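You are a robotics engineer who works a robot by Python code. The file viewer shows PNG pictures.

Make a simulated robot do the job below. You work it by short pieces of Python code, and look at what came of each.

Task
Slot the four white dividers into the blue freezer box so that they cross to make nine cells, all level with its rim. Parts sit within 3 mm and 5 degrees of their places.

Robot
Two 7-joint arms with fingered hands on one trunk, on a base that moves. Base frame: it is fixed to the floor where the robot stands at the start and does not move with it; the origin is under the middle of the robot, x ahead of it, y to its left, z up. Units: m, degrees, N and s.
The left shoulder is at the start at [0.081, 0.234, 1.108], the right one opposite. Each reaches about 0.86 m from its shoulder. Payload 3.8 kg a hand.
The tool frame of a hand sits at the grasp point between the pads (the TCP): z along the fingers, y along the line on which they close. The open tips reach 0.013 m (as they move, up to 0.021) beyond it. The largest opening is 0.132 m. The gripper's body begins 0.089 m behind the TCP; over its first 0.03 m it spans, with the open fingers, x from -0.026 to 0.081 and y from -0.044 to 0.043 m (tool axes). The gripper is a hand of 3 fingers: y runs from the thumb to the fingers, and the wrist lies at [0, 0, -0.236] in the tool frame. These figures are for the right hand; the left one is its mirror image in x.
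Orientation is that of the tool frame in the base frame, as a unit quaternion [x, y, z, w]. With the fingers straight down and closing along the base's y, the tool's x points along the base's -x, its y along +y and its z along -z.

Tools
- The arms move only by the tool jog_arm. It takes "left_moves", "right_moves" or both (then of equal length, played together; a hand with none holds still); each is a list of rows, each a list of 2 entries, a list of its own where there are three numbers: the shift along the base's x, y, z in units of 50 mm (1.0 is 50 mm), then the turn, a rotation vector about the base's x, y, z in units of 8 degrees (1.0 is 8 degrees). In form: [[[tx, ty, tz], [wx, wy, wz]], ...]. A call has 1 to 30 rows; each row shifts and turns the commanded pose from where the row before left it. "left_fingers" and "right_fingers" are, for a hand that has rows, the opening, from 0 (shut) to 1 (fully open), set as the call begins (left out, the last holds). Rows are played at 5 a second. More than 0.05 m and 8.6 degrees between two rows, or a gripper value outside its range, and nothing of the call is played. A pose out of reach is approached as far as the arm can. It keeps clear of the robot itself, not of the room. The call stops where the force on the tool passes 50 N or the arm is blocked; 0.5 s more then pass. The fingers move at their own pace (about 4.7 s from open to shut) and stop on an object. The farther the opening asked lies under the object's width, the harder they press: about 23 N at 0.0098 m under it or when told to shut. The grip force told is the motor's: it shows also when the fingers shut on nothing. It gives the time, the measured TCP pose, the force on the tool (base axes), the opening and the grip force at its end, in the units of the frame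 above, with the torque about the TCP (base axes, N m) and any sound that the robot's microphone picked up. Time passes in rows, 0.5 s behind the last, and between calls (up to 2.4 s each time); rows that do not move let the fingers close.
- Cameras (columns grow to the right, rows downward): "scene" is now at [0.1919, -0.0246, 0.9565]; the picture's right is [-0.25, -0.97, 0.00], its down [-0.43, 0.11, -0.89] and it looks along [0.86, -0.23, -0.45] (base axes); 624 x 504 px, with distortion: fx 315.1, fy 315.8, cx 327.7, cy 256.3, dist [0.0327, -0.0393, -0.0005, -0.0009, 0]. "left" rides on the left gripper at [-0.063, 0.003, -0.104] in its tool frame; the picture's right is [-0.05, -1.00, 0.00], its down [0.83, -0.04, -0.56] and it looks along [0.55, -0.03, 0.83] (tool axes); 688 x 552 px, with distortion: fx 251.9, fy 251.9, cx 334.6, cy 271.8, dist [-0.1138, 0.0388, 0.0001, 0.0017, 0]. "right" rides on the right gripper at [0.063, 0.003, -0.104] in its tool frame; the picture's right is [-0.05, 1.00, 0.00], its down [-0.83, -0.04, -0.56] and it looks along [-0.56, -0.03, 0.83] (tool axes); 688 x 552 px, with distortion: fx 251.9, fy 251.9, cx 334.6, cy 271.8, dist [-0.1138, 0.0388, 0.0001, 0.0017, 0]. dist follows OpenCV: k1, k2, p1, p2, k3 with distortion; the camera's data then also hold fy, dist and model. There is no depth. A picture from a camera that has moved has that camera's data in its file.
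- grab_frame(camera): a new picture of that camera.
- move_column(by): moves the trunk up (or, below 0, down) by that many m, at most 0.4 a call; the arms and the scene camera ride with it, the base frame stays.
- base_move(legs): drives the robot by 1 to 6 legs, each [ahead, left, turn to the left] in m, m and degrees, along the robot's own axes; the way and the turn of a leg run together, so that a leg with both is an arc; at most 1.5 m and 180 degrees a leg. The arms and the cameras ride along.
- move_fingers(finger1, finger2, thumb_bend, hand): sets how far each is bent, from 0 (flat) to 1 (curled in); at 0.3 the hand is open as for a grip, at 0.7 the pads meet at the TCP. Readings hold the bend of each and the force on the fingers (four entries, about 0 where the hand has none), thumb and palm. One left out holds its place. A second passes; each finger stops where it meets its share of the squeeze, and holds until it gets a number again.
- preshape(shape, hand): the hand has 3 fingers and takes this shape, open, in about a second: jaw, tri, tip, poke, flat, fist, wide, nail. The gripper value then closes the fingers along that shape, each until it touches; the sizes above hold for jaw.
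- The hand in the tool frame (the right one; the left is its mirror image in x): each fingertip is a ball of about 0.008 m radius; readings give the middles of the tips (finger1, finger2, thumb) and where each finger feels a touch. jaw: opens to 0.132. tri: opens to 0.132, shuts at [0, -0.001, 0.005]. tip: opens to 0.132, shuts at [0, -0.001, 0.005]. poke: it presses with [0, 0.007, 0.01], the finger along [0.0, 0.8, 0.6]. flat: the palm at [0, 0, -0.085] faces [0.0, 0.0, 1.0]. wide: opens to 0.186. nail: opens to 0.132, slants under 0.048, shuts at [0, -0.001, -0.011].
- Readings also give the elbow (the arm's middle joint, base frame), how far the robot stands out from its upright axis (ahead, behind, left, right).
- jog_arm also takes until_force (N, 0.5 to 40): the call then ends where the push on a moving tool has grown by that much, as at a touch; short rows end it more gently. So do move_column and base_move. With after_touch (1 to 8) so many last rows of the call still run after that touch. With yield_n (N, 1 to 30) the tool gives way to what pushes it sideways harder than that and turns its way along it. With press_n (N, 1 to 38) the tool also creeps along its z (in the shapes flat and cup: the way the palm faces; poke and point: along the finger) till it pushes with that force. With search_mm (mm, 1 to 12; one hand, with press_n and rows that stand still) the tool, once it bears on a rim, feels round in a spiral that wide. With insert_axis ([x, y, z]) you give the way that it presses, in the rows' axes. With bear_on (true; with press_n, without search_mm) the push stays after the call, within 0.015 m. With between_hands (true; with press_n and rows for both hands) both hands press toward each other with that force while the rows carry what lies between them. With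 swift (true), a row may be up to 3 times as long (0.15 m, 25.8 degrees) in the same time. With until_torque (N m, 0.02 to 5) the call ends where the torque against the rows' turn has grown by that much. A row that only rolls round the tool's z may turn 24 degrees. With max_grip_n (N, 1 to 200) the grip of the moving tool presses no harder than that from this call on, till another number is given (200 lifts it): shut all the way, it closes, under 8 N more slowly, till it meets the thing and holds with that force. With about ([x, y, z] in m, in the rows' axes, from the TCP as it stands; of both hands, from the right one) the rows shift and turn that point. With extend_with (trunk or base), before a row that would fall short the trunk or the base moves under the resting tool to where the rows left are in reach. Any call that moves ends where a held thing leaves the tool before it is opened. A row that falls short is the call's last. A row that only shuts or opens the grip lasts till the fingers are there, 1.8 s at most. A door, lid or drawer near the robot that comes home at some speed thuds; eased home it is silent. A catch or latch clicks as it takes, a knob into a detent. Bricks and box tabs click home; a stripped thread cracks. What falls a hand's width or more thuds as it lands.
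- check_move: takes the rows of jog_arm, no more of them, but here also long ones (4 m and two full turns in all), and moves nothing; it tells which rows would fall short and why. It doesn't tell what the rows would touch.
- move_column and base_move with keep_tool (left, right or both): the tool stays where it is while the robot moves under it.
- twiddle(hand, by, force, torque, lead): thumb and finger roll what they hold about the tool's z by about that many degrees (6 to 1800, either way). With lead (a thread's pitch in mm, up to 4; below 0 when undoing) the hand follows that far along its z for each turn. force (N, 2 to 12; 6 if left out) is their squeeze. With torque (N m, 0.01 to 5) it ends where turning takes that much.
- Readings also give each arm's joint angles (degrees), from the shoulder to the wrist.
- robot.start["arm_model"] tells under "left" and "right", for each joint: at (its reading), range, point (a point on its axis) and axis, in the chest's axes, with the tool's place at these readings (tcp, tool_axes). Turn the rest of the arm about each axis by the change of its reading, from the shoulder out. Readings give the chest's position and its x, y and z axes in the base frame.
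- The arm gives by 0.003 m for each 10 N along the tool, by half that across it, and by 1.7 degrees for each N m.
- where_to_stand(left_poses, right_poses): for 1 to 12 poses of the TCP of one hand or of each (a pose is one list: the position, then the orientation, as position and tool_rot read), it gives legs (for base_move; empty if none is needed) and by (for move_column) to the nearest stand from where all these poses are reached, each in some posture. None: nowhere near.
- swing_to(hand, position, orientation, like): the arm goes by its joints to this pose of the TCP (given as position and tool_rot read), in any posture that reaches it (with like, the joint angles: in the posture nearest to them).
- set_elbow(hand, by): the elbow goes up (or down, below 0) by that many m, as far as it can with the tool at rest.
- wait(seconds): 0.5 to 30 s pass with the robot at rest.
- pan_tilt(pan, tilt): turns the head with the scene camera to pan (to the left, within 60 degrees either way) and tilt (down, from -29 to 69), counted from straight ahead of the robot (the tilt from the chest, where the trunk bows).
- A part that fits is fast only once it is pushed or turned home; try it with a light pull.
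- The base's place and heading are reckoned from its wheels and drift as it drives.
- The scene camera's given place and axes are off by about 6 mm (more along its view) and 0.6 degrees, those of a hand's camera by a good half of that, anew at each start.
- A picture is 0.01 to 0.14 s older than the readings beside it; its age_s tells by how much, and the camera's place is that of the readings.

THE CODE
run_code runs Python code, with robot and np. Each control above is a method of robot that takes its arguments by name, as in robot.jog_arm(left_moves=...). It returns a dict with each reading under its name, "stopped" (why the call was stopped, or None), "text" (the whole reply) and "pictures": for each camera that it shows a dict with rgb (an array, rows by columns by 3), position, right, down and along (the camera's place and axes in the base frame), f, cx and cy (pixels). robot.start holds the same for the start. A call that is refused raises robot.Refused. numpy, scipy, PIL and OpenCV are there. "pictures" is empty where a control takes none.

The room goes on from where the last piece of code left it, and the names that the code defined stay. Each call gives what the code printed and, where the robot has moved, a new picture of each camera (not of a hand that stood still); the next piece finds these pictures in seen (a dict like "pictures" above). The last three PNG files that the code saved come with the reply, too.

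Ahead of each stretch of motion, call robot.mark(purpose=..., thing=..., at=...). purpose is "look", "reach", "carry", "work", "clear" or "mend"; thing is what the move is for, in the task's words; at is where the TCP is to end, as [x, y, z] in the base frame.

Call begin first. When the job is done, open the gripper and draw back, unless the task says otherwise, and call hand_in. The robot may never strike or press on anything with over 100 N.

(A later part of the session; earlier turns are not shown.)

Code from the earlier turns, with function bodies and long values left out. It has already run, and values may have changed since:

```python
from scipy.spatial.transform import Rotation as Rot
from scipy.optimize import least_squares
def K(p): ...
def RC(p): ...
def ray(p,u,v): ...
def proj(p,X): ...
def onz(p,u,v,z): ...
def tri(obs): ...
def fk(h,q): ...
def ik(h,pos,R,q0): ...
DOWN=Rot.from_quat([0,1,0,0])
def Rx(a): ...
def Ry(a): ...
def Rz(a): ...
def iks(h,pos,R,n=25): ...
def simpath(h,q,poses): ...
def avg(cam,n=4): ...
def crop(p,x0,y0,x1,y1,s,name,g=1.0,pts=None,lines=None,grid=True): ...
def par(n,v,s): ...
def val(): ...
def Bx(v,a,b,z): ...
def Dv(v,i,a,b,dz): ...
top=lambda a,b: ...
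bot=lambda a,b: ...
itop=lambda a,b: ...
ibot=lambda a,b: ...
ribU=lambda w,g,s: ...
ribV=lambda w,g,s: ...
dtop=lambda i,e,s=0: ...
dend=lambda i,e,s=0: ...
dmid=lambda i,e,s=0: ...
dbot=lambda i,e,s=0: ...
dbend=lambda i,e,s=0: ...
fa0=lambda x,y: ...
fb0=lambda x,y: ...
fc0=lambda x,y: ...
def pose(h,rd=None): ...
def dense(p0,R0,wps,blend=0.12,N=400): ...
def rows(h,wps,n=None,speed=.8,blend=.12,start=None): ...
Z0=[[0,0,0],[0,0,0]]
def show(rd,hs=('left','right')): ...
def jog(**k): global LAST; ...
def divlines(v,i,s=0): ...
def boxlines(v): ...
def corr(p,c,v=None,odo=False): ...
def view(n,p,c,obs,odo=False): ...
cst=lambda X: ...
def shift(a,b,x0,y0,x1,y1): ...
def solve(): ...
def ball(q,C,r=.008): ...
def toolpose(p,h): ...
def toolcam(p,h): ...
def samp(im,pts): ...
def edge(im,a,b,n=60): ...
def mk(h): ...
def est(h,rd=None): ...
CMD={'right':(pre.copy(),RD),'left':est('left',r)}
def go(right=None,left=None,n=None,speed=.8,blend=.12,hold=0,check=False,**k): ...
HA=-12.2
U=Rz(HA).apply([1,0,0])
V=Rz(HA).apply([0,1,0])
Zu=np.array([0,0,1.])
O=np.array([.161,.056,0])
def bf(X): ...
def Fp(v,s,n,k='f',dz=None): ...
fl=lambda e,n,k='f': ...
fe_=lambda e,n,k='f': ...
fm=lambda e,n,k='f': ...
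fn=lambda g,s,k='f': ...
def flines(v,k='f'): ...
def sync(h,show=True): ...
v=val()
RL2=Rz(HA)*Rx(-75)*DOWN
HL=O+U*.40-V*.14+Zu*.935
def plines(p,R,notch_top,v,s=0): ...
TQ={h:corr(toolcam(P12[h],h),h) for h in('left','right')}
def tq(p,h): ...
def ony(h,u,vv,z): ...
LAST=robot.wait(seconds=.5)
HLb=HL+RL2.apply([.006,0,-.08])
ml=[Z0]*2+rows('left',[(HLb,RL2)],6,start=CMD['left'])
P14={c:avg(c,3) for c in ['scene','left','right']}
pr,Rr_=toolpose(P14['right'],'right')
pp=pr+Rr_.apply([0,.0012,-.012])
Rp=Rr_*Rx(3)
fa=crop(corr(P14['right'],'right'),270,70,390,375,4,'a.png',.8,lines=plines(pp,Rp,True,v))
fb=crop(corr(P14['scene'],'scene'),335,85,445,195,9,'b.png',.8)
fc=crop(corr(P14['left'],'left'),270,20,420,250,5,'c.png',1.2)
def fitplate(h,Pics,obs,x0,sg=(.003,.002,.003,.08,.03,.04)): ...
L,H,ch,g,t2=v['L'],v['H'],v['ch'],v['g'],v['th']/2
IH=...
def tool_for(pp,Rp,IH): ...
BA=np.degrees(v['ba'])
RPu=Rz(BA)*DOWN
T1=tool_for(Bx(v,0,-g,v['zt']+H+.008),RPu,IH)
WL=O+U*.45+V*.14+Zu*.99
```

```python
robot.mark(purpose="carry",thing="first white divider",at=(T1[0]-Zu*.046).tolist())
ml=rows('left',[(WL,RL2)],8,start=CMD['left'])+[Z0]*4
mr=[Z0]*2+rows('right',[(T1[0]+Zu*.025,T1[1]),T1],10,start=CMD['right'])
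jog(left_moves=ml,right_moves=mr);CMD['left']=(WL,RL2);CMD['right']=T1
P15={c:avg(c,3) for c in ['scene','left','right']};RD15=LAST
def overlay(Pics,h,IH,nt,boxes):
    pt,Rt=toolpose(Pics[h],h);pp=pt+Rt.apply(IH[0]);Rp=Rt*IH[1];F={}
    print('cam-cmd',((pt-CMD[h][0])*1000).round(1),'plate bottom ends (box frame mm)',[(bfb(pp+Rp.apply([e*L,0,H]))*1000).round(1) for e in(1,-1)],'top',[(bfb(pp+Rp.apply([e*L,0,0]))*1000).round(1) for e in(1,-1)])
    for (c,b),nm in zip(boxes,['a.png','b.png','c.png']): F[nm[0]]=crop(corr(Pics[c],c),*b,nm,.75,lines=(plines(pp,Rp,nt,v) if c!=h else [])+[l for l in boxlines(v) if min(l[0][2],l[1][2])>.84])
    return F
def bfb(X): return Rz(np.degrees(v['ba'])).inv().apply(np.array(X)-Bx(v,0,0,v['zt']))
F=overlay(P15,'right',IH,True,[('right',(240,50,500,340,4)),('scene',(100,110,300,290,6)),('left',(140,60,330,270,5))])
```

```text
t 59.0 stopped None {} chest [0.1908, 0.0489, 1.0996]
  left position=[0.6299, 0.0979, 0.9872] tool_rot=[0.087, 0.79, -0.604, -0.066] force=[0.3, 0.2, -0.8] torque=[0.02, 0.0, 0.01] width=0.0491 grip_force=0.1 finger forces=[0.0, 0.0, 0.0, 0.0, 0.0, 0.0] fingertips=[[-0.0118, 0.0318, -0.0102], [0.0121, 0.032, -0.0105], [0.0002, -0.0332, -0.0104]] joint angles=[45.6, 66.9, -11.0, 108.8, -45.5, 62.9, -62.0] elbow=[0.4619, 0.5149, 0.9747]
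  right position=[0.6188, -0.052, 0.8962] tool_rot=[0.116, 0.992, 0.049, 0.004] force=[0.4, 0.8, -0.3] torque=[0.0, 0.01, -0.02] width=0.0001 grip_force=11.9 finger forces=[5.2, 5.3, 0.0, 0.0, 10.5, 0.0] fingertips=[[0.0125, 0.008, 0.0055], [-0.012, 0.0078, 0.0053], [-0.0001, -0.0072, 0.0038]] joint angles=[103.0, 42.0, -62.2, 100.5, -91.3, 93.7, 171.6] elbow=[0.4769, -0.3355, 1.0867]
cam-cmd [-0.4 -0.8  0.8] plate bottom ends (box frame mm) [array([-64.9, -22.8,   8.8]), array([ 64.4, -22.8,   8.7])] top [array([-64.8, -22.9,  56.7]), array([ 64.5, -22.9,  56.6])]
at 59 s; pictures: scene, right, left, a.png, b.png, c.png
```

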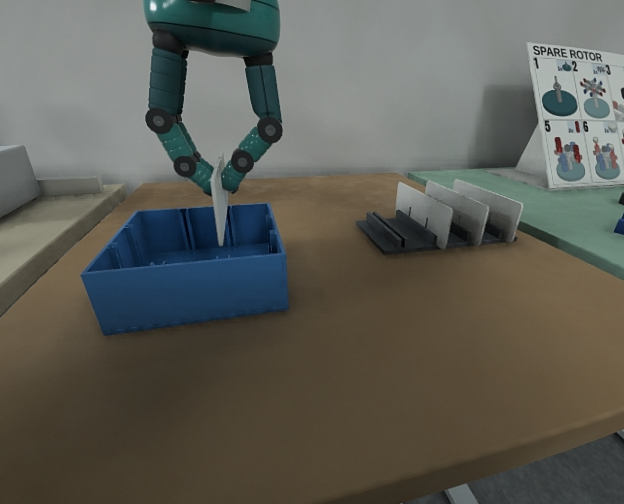

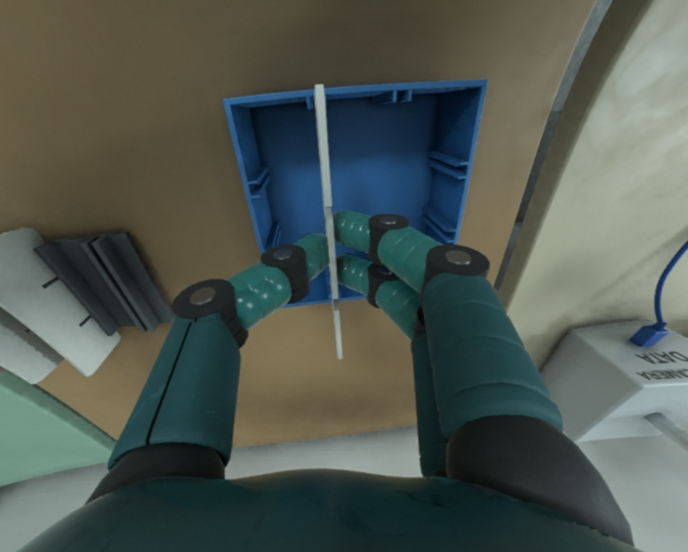

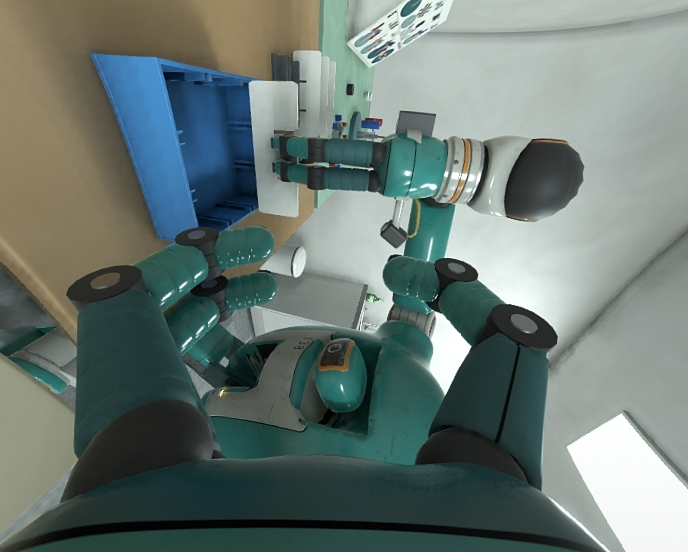

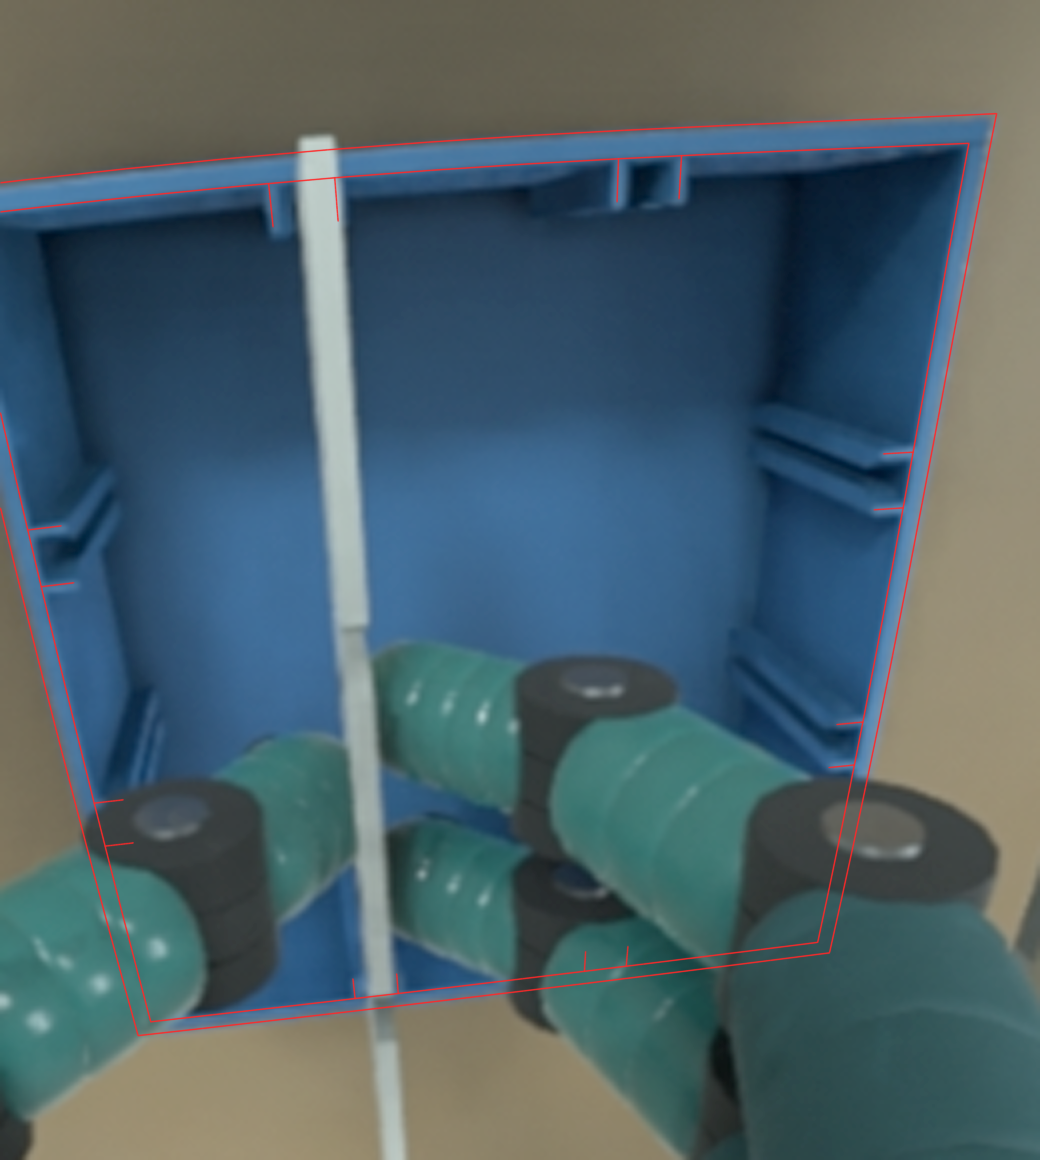

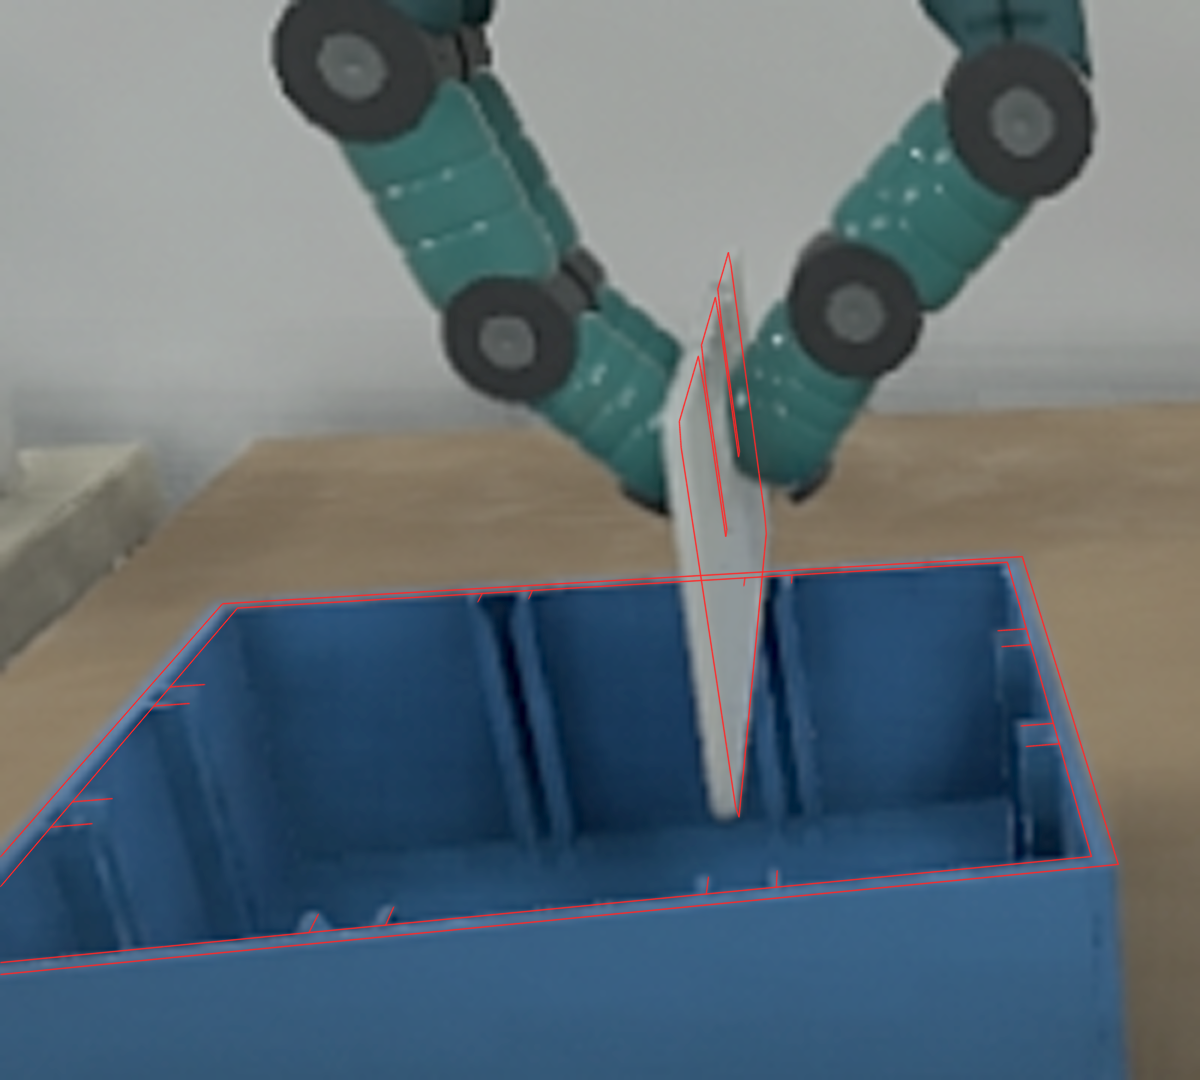

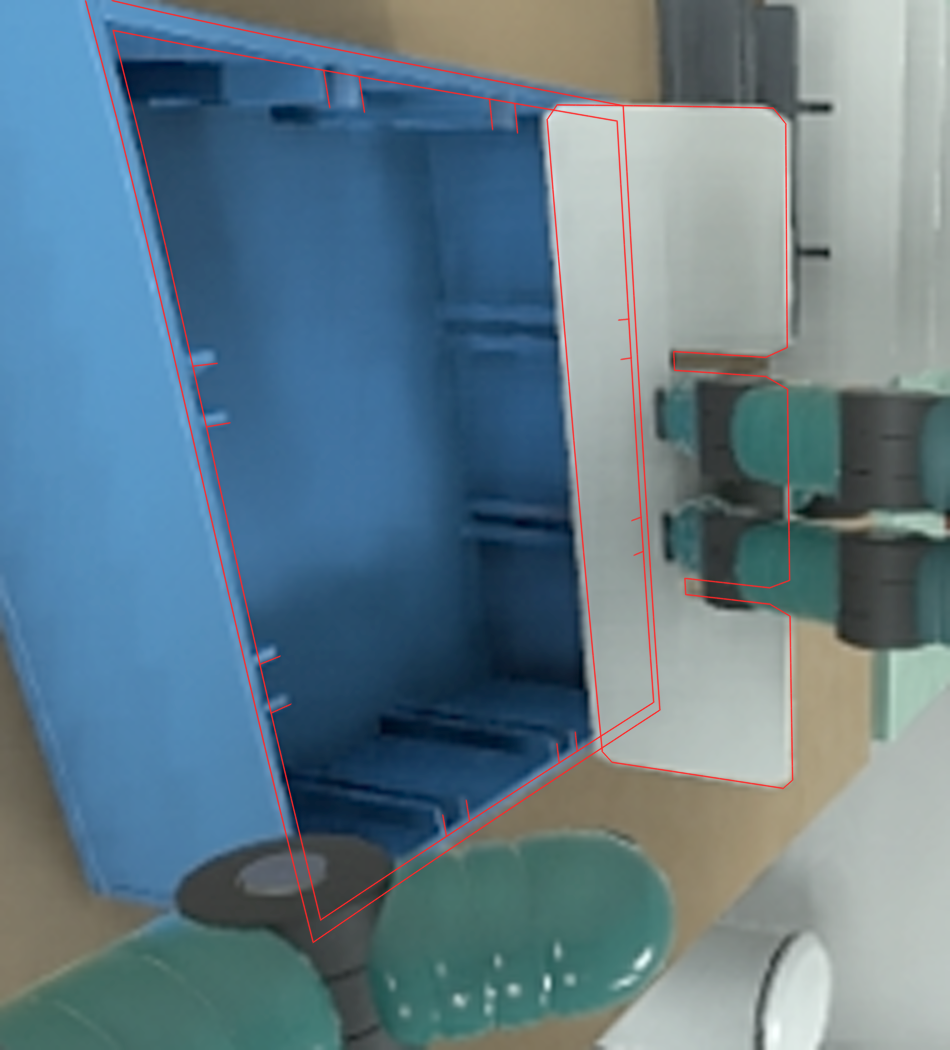

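```python
def insert(h,depth,lat=(0,0),force=4,slow=.008):
    d=[.003,.003,.003,.003,.003];rest=depth-sum(d)-slow;k=int(np.ceil(rest/.005));d+=[rest/k]*k+[slow/7]*7
    l=Rz(BA).apply([lat[0],lat[1],0])
    mv=[[((np.array([0,0,-x])+(l/2 if i<2 else 0))/.05).tolist(),[0,0,0]] for i,x in enumerate(d)]
    t=robot.check_move(**{h+'_moves':mv})['text'];print(t.split('\n')[0])
    if 'every row' not in t: return
    rd=jog(**{h+'_moves':mv},until_force=force)
    p=CMD[h][0]+l-Zu*depth
    if rd['stopped']: p[2]=toolpose(robot.grab_frame(camera=h)['pictures'][h],h)[0][2]
    CMD[h]=(p,CMD[h][1])
robot.mark(purpose="carry",thing="first white divider",at=(T1[0]-Zu*.056).tolist())
insert('right',.059,(.0005,0))
P16={c:avg(c,3) for c in ['scene','left','right']};RD16=LAST
F=overlay(P16,'right',IH,True,[('right',(200,50,560,380,3)),('scene',(100,130,300,300,6)),('left',(140,60,330,270,5))])
```

```text
every row is in reach
t 63.8 stopped stopped in row 20 (right hand): the force on the tool changed by as much as was asked; the commanded pose now lies on the row's line, as far along as the tool got {} chest [0.1907, 0.0488, 1.0996]
  right position=[0.6188, -0.0503, 0.8416] tool_rot=[0.116, 0.992, 0.049, 0.004] force=[-0.6, 0.3, 1.4] torque=[0.0, -0.01, 0.01] width=0.0001 grip_force=12.3 finger forces=[4.6, 5.9, 0.0, 0.0, 10.6, 0.0] fingertips=[[0.0125, 0.008, 0.0055], [-0.012, 0.0078, 0.0053], [-0.0001, -0.0072, 0.0038]] joint angles=[98.0, 40.6, -65.5, 100.0, -96.9, 89.2, 170.6] elbow=[0.4727, -0.3385, 1.0575]
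cam-cmd [-0.5 -0.3  0. ] plate bottom ends (box frame mm) [array([-64.6, -22.3, -47.4]), array([ 64.7, -22.3, -47.6])] top [array([-64.5, -22.4,   0.5]), array([ 64.8, -22.4,   0.3])]
at 64 s; pictures: scene, right, a.png, b.png, c.png
```

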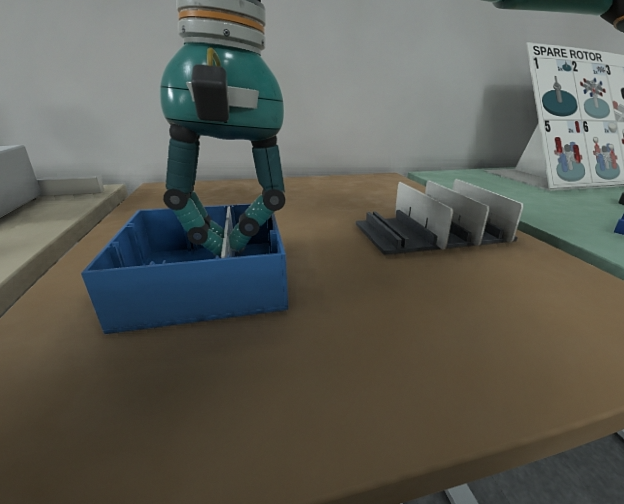

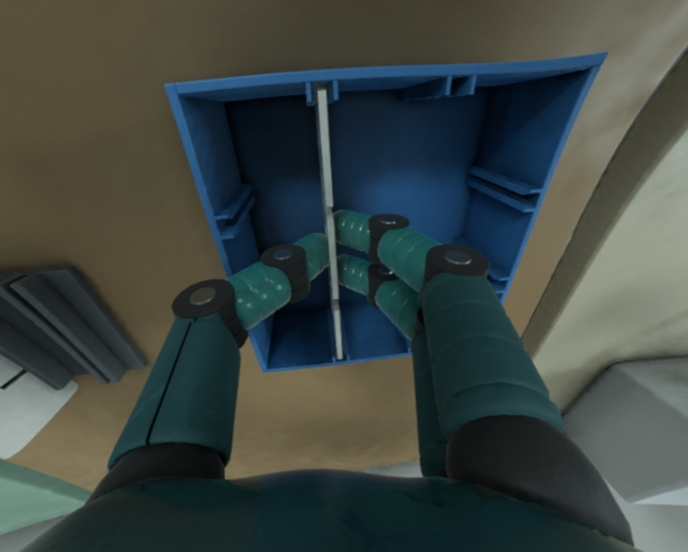

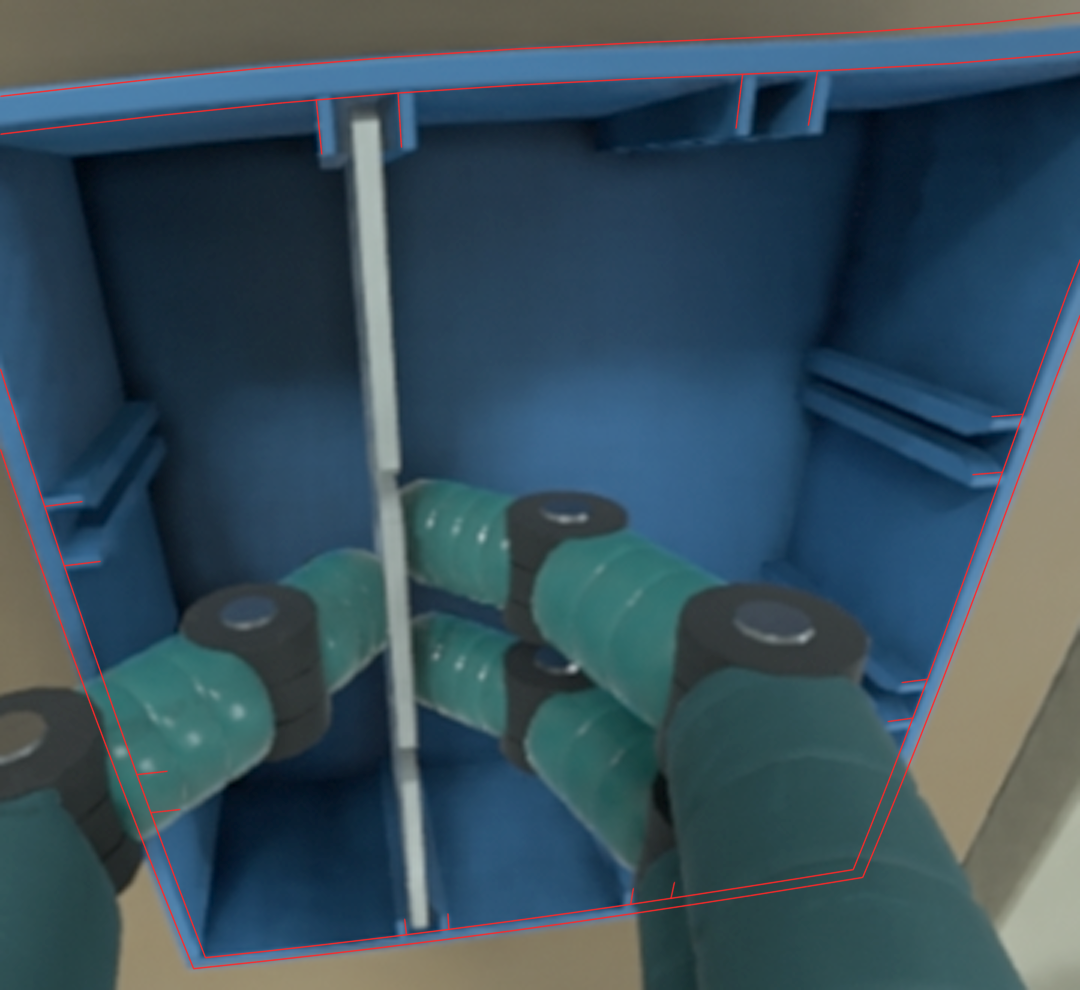

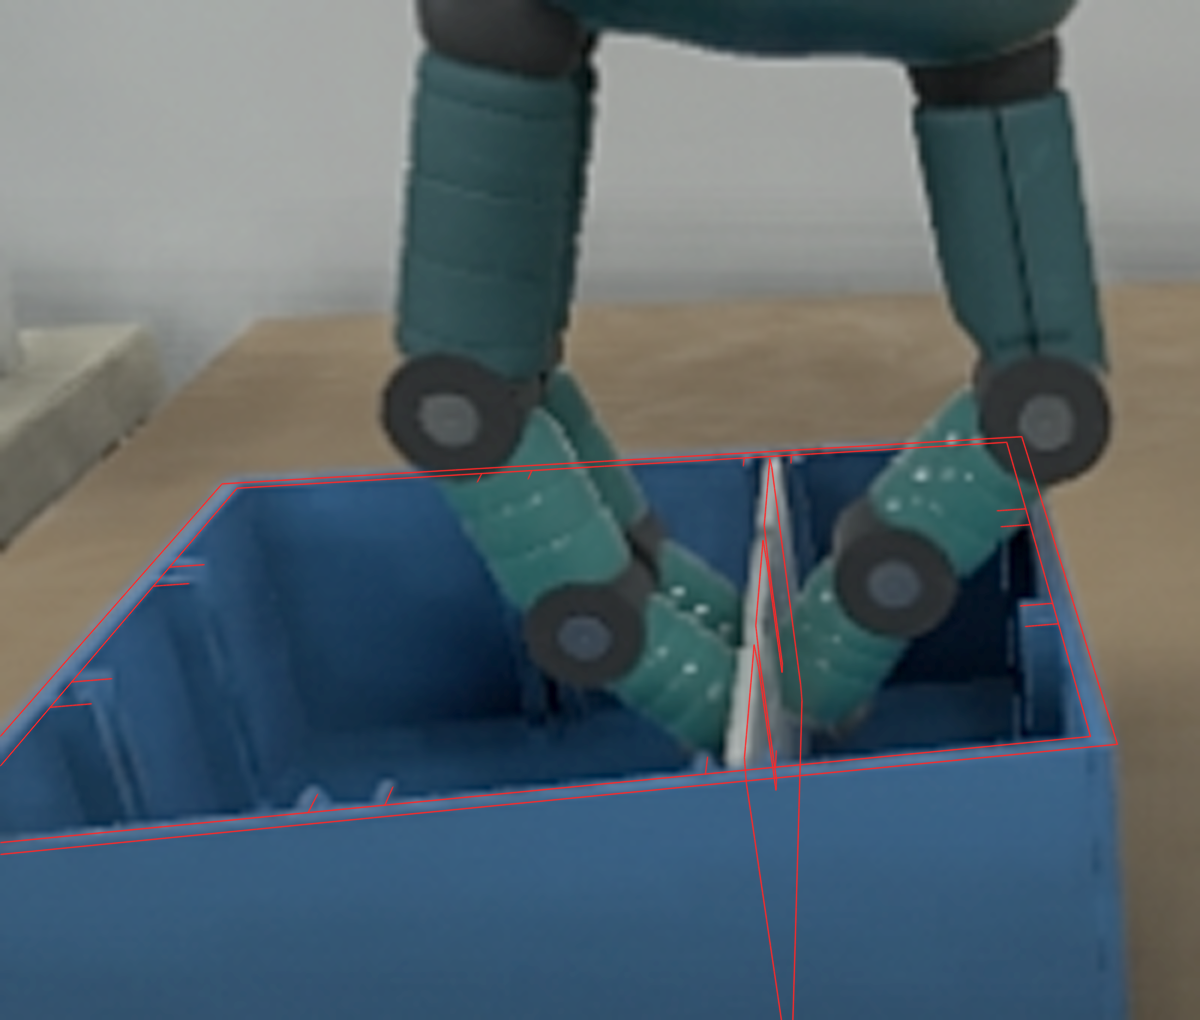

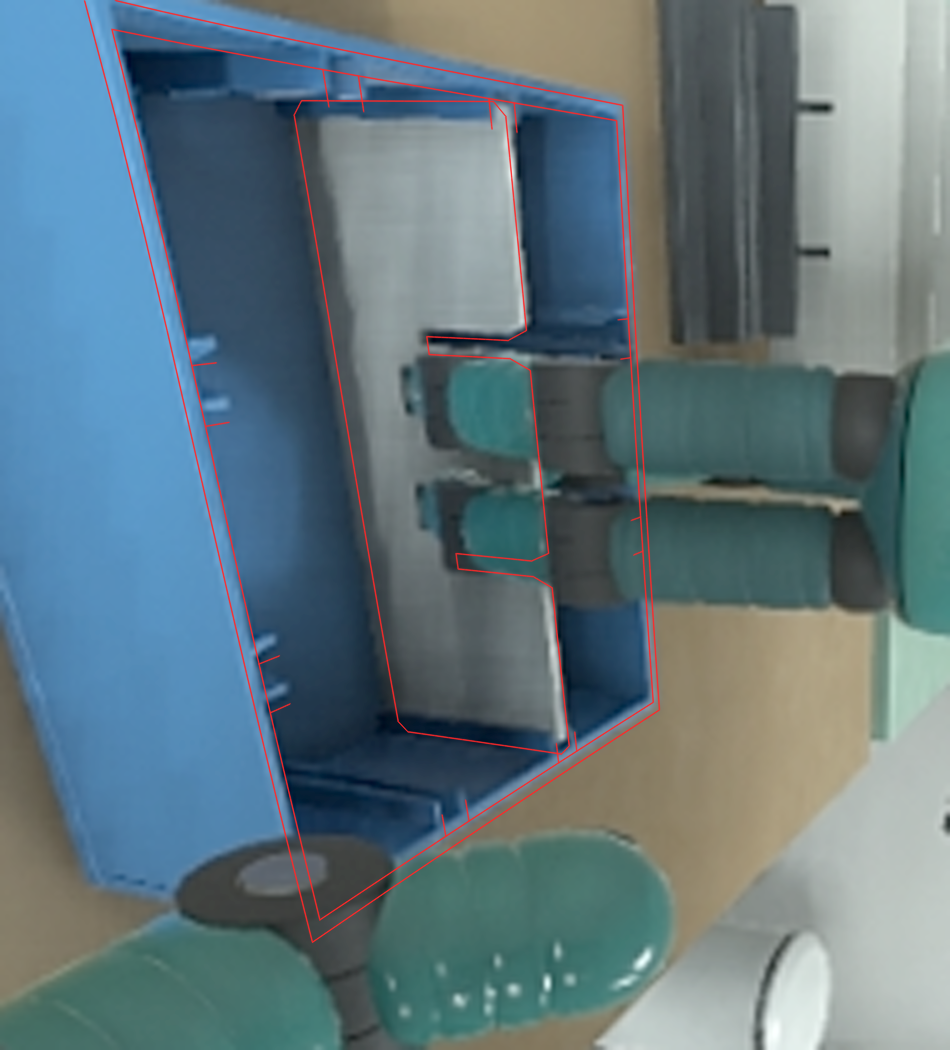

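```python
RG=Rz(np.degrees(v['dA']))*DOWN*Rx(-4)
G1=Dv(v,1,0,-.0005,-.0105)
p0,R0=CMD['right']
robot.mark(purpose="clear",thing="first white divider",at=(p0+Zu*.05).tolist())
jog(right_moves=[Z0]*1,right_fingers=.105)
robot.mark(purpose="reach",thing="second white divider",at=G1.tolist())
if LAST['right_width']>.009:
    go(right=[(p0+Zu*.06,R0),(G1+Zu*.065,RG),(G1+Zu*.033,RG)],n=14,blend=.16)
P17={c:avg(c,3) for c in ['scene','left','right']};RD17=LAST
print((toolpose(P17['right'],'right')[0]-CMD['right'][0])*1000)
crop(corr(P17['right'],'right'),100,60,440,340,3,'a.png',.8,lines=divlines(v,1)+divlines(v,2)+divlines(v,3))
fb=crop(P17['scene'],70,190,300,340,6,'b.png',0.7)
fc=crop(P17['left'],80,40,280,250,6,'c.png',0.7)
```

```text
t 65.0 stopped None {} chest [0.1908, 0.0488, 1.0996]
  right position=[0.6189, -0.0502, 0.8411] tool_rot=[0.116, 0.992, 0.049, 0.004] force=[-0.5, 0.4, 0.2] torque=[-0.04, -0.02, 0.05] width=0.0131 grip_force=0.1 finger forces=[0.1, 0.0, 0.1, 0.0, 0.0, 0.0] fingertips=[[0.0118, 0.0144, 0.0051], [-0.0128, 0.0147, 0.0054], [0.0005, -0.0164, 0.0036]] joint angles=[97.9, 40.6, -65.5, 100.0, -96.9, 89.1, 170.7] elbow=[0.4727, -0.3385, 1.0575]
t 68.2 stopped None {} chest [0.1908, 0.0487, 1.0996]
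  right position=[0.629, -0.2917, 0.8764] tool_rot=[0.107, 0.994, 0.037, 0.004] force=[0.6, 0.7, 0.2] torque=[-0.02, 0.04, 0.01] width=0.0138 grip_force=0.0 finger forces=[0.1, 0.0, 0.0, 0.0, 0.0, 0.1] fingertips=[[0.0122, 0.0157, 0.0048], [-0.0128, 0.0147, 0.0054], [0.0005, -0.0164, 0.0036]] joint angles=[89.6, 69.3, -56.3, 97.3, -88.8, 91.3, 138.7] elbow=[0.3688, -0.4622, 1.0929]
  err right read [ 1.3 -2.7 -0.6] [ 0.26 -0.06  0.17] cam None
[ 0.2681 -2.2009 -0.2498]
at 68 s; pictures: scene, right, a.png, b.png, c.png
```

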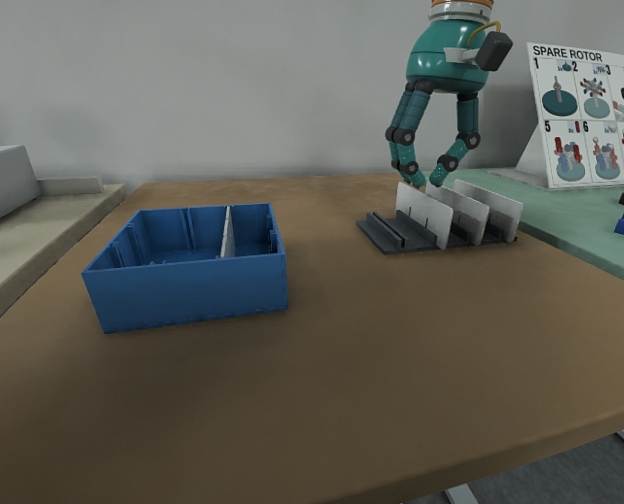

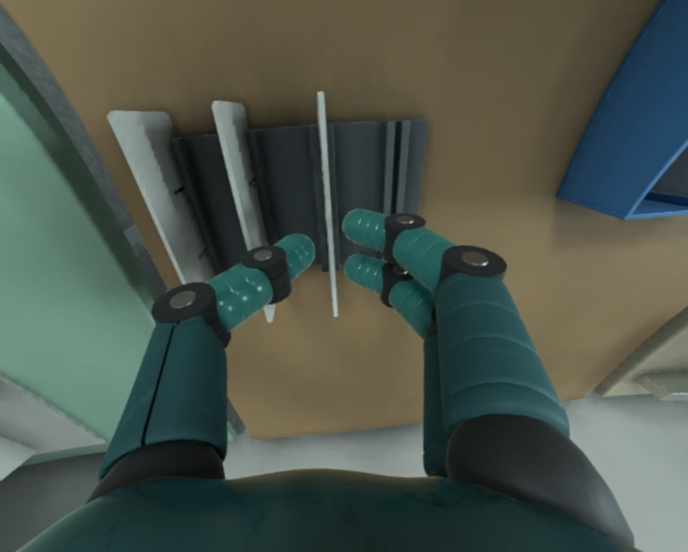

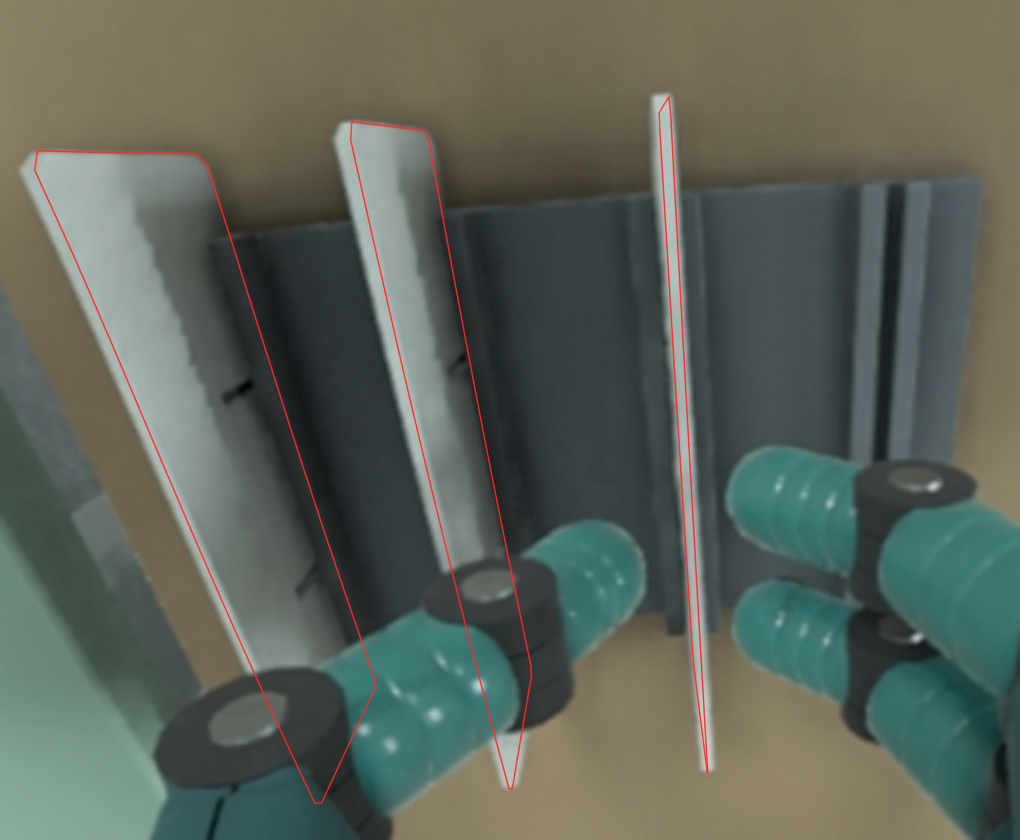

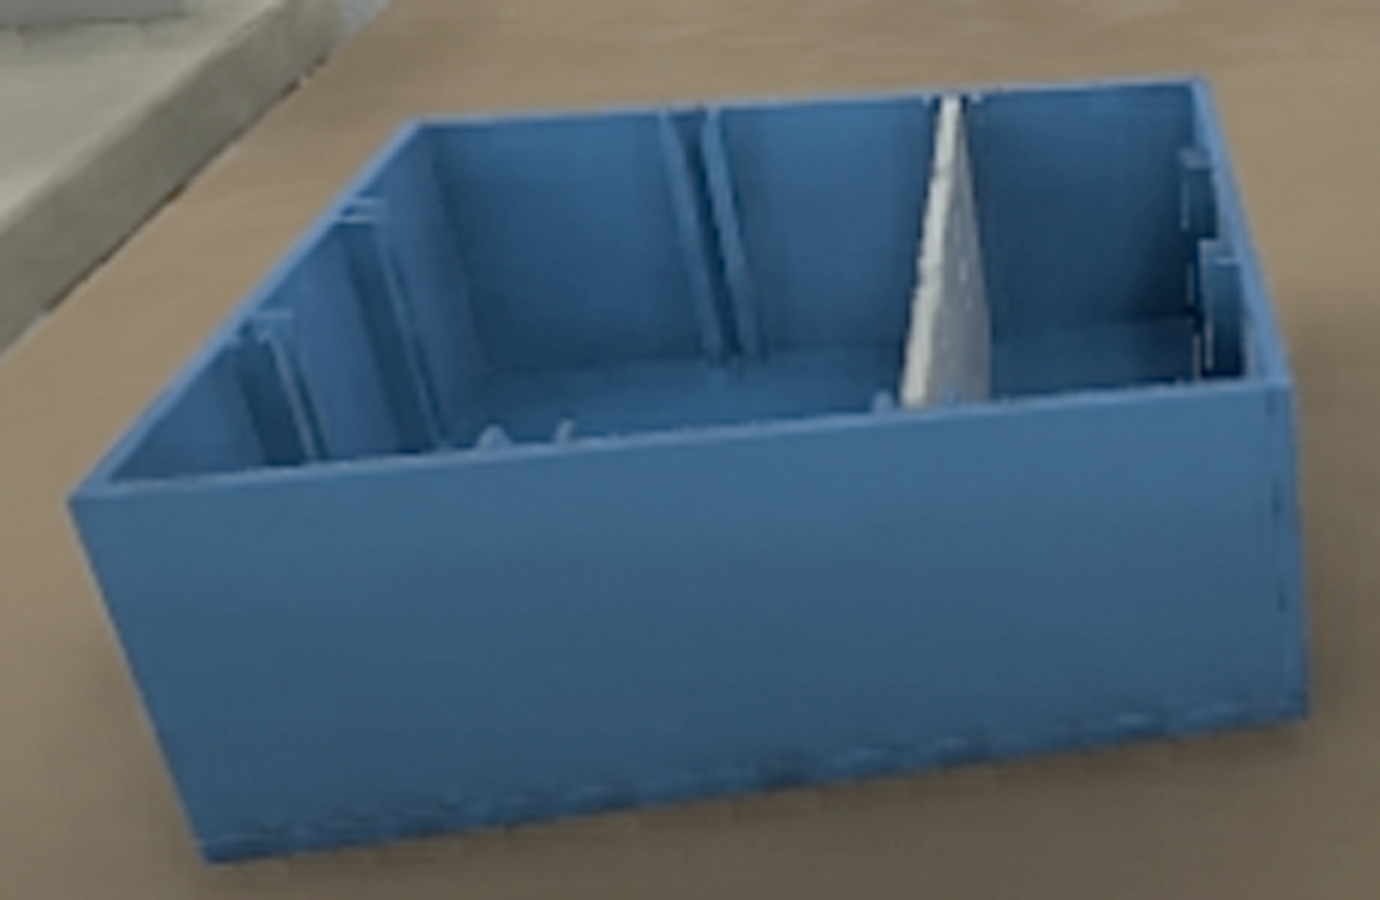

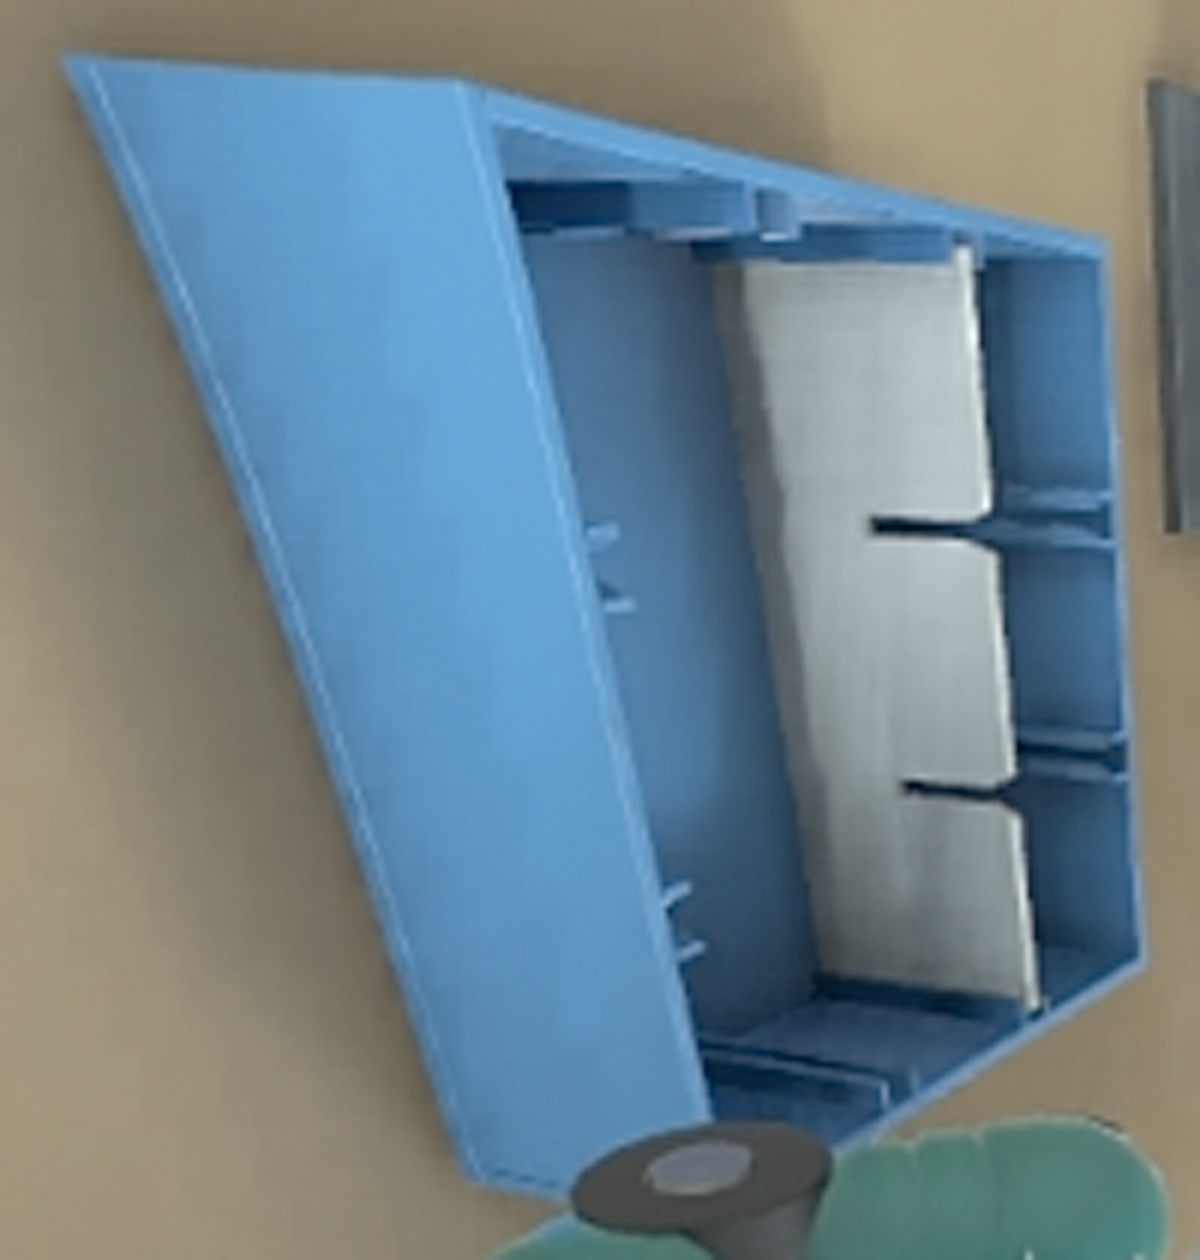

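```python
def campose(h): return toolpose(robot.grab_frame(camera=h)['pictures'][h],h)
robot.mark(purpose="reach",thing="second white divider",at=G1.tolist())
go(right=[(G1+V*.001,RG)],n=6)
e=G1-campose('right')[0];print('left to go',e*1000)
c=V*(e@V) if abs(e@V)>.0008 else np.zeros(3)
go(right=[(CMD['right'][0]+c,RG)],n=2,hold=4,right_fingers=0,max_grip_n=10);print(LAST.get('right_touch'),LAST.get('right_mean force'))
```

```text
t 69.6 stopped None {} chest [0.1908, 0.0488, 1.0996]
  right position=[0.6279, -0.2895, 0.8453] tool_rot=[0.107, 0.994, 0.037, 0.005] force=[-0.4, 0.0, -0.6] torque=[-0.01, 0.02, 0.01] width=0.0138 grip_force=0.1 finger forces=[0.1, 0.0, 0.0, 0.0, 0.1, 0.0] fingertips=[[0.0122, 0.0157, 0.0048], [-0.0128, 0.0147, 0.0054], [0.0005, -0.0164, 0.0036]] joint angles=[86.8, 68.3, -57.5, 97.5, -91.4, 88.2, 138.7] elbow=[0.3661, -0.4618, 1.0781]
  err right read [-0.1 -1.5  1.3] [ 0.24 -0.17  0.17] cam None
left to go [-0.94    0.081  -0.3401]
t 71.4 stopped None {} chest [0.1908, 0.0488, 1.0996]
  right position=[0.6278, -0.2896, 0.8453] tool_rot=[0.107, 0.994, 0.037, 0.005] force=[0.3, 0.3, 0.1] torque=[0.0, 0.0, -0.01] width=0.0 grip_force=9.7 finger forces=[4.6, 4.2, 0.0, 0.0, 8.9, 0.0] fingertips=[[0.0121, 0.0072, 0.0045], [-0.0128, 0.0073, 0.0051], [0.0002, -0.0079, 0.0041]] joint angles=[86.8, 68.3, -57.5, 97.5, -91.4, 88.2, 138.7] elbow=[0.3661, -0.4618, 1.0781]
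  err right read [-0.2 -1.6  1.3] [ 0.24 -0.17  0.17] cam None
[[0.0117, 0.0013, 0.0046], [-0.0118, 0.0012, 0.0051], [-0.0003, -0.0005, 0.006]] [0.01, -0.16, 0.09]
at 71 s; pictures: scene, right
```

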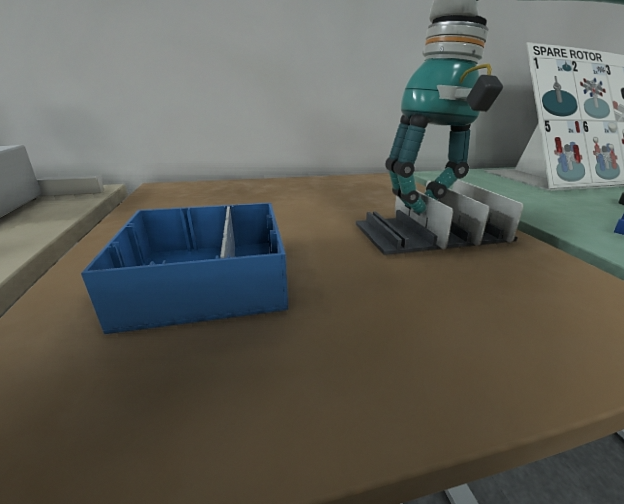

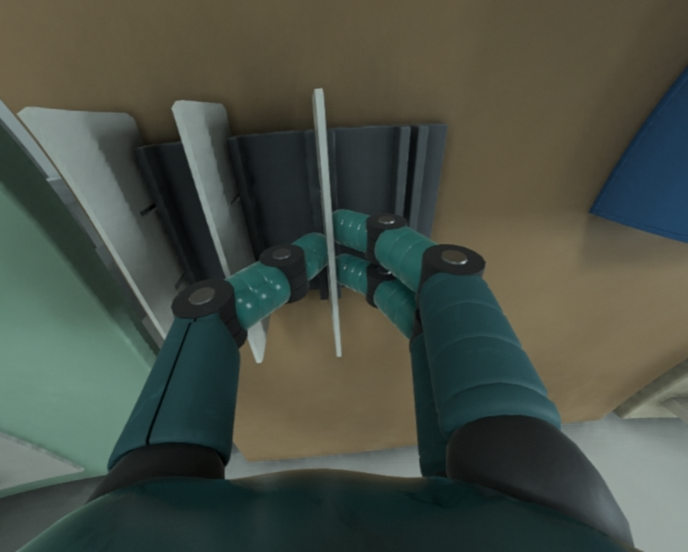

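```python
IH2=(np.array([-.001,.0012,-.0102]),Rx(4.5))
HP2=O+U*.47-V*.13+Zu*.985
p0,R0=CMD['right'];p1=p0+Zu*.04
Rp_=lambda t:Rz(HA+90*t)*Ry(-90*t)*DOWN
wr=[(p1,R0)]
for t in np.linspace(0,1,9)[1:]:
    p=p1+(HP2-p1)*t;p[2]=HP2[2]-(HP2[2]-p1[2])*(1-t)**3;wr.append((p,Rp_(t)*IH2[1].inv()))
RPl=Rz(HA)*Rx(-90)*Rz(90)*DOWN
RLh=RPl*Rx(-4.5)
edge_mid=HP2+wr[-1][1].apply(IH2[0])+Rp_(1).apply([0,0,H])
LPRE=edge_mid+V*.035
mr=rows('right',wr,22,blend=.06,start=CMD['right']);ml=[Z0]*2+rows('left',[(LPRE,RLh)],20,start=CMD['left'])
print(np.abs(np.linalg.norm(np.array(mr),axis=2)).max(0),np.array(mr)[:4].round(2).tolist())
print(robot.check_move(left_moves=ml,right_moves=mr)['text'])
CP=np.array(LAST['chest position']);CA=np.array(LAST['chest axes']).T
simpath('right',LAST['right_joint angles'],[(i,*w) for i,w in enumerate(wr)])
Rl_=lambda t:Rz(HA-90*t)*Rx(-90*(1-t))*Rz(90)*DOWN
PB=Bx(v,0,g,.90)
simpath('left',LAST['left_joint angles'],[('pre',LPRE,RLh),('g',LPRE-V*.045,RLh)]+[(t,LPRE+(PB-LPRE)*t,Rl_(t)*Rx(-4.5)) for t in(.25,.5,.75,1)])
```

```text
[0.4507 0.8393] [[[0.0, 0.0, 0.26], [0.0, 0.0, 0.0]], [[-0.01, 0.02, 0.45], [-0.01, -0.08, 0.09]], [[-0.03, 0.1, 0.36], [-0.04, -0.49, 0.5]], [[-0.04, 0.12, 0.28], [-0.04, -0.59, 0.6]]]
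every row is in reach
left fingertips at the last pose, as now bent (base frame): [[0.579, -0.08, 0.971], [0.579, -0.08, 0.995], [0.641, -0.098, 0.983]]
right fingertips at the last pose, as now bent (base frame): [[0.586, -0.165, 0.973], [0.586, -0.165, 0.997], [0.601, -0.168, 0.985]]
right 0 [ 91.  69. -56.  98. -89.  92. 140.] 0.0 [ 0.37 -0.46  1.09]
right 1 [ 90.  75. -53. 110. -91.  86. 134.] 0.0 [ 0.34 -0.47  1.11]
right 2 [ 86.  81. -47. 119. -93.  77. 127.] 0.0 [ 0.31 -0.49  1.12]
right 3 [ 79.  87. -42. 124. -92.  63. 115.] 0.0 [ 0.27 -0.5   1.12]
right 4 [ 68.  93. -36. 126. -85.  46.  98.] 0.0 [ 0.24 -0.51  1.13]
right 5 [ 55.  93. -28. 124. -66.  35.  69.] 0.0 [ 0.22 -0.51  1.11]
right 6 [ 44.  83. -16. 117. -50.  41.  41.] 0.0 [ 0.22 -0.51  1.05]
right 7 [ 43.  70. -13. 108. -41.  53.  24.] 0.0 [ 0.24 -0.49  0.98]
right 8 [ 47.  59. -15.  98. -33.  66.  13.] 0.0 [ 0.27 -0.46  0.94]
left pre [ 70.  51. -47. 102. -33.  37.  12.] 0.0 [0.55 0.4  0.96]
left g [ 75.  45. -51. 100. -35.  33.  13.] 0.0 [0.56 0.36 0.96]
left 0.25 [ 91.  49. -59.  83. -37.  69.  15.] 0.0 [0.59 0.35 1.04]
left 0.5 [105.  41. -68.  70. -48.  92.   7.] 0.0 [0.61 0.27 1.1 ]
left 0.75 [113.  38. -74.  76. -64.  98.  -4.] 0.0 [0.61 0.25 1.13]
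left 1 [116.  43. -79.  99. -84.  91. -10.] 0.0 [0.61 0.27 1.15]
at 71 s; pictures: scene
```

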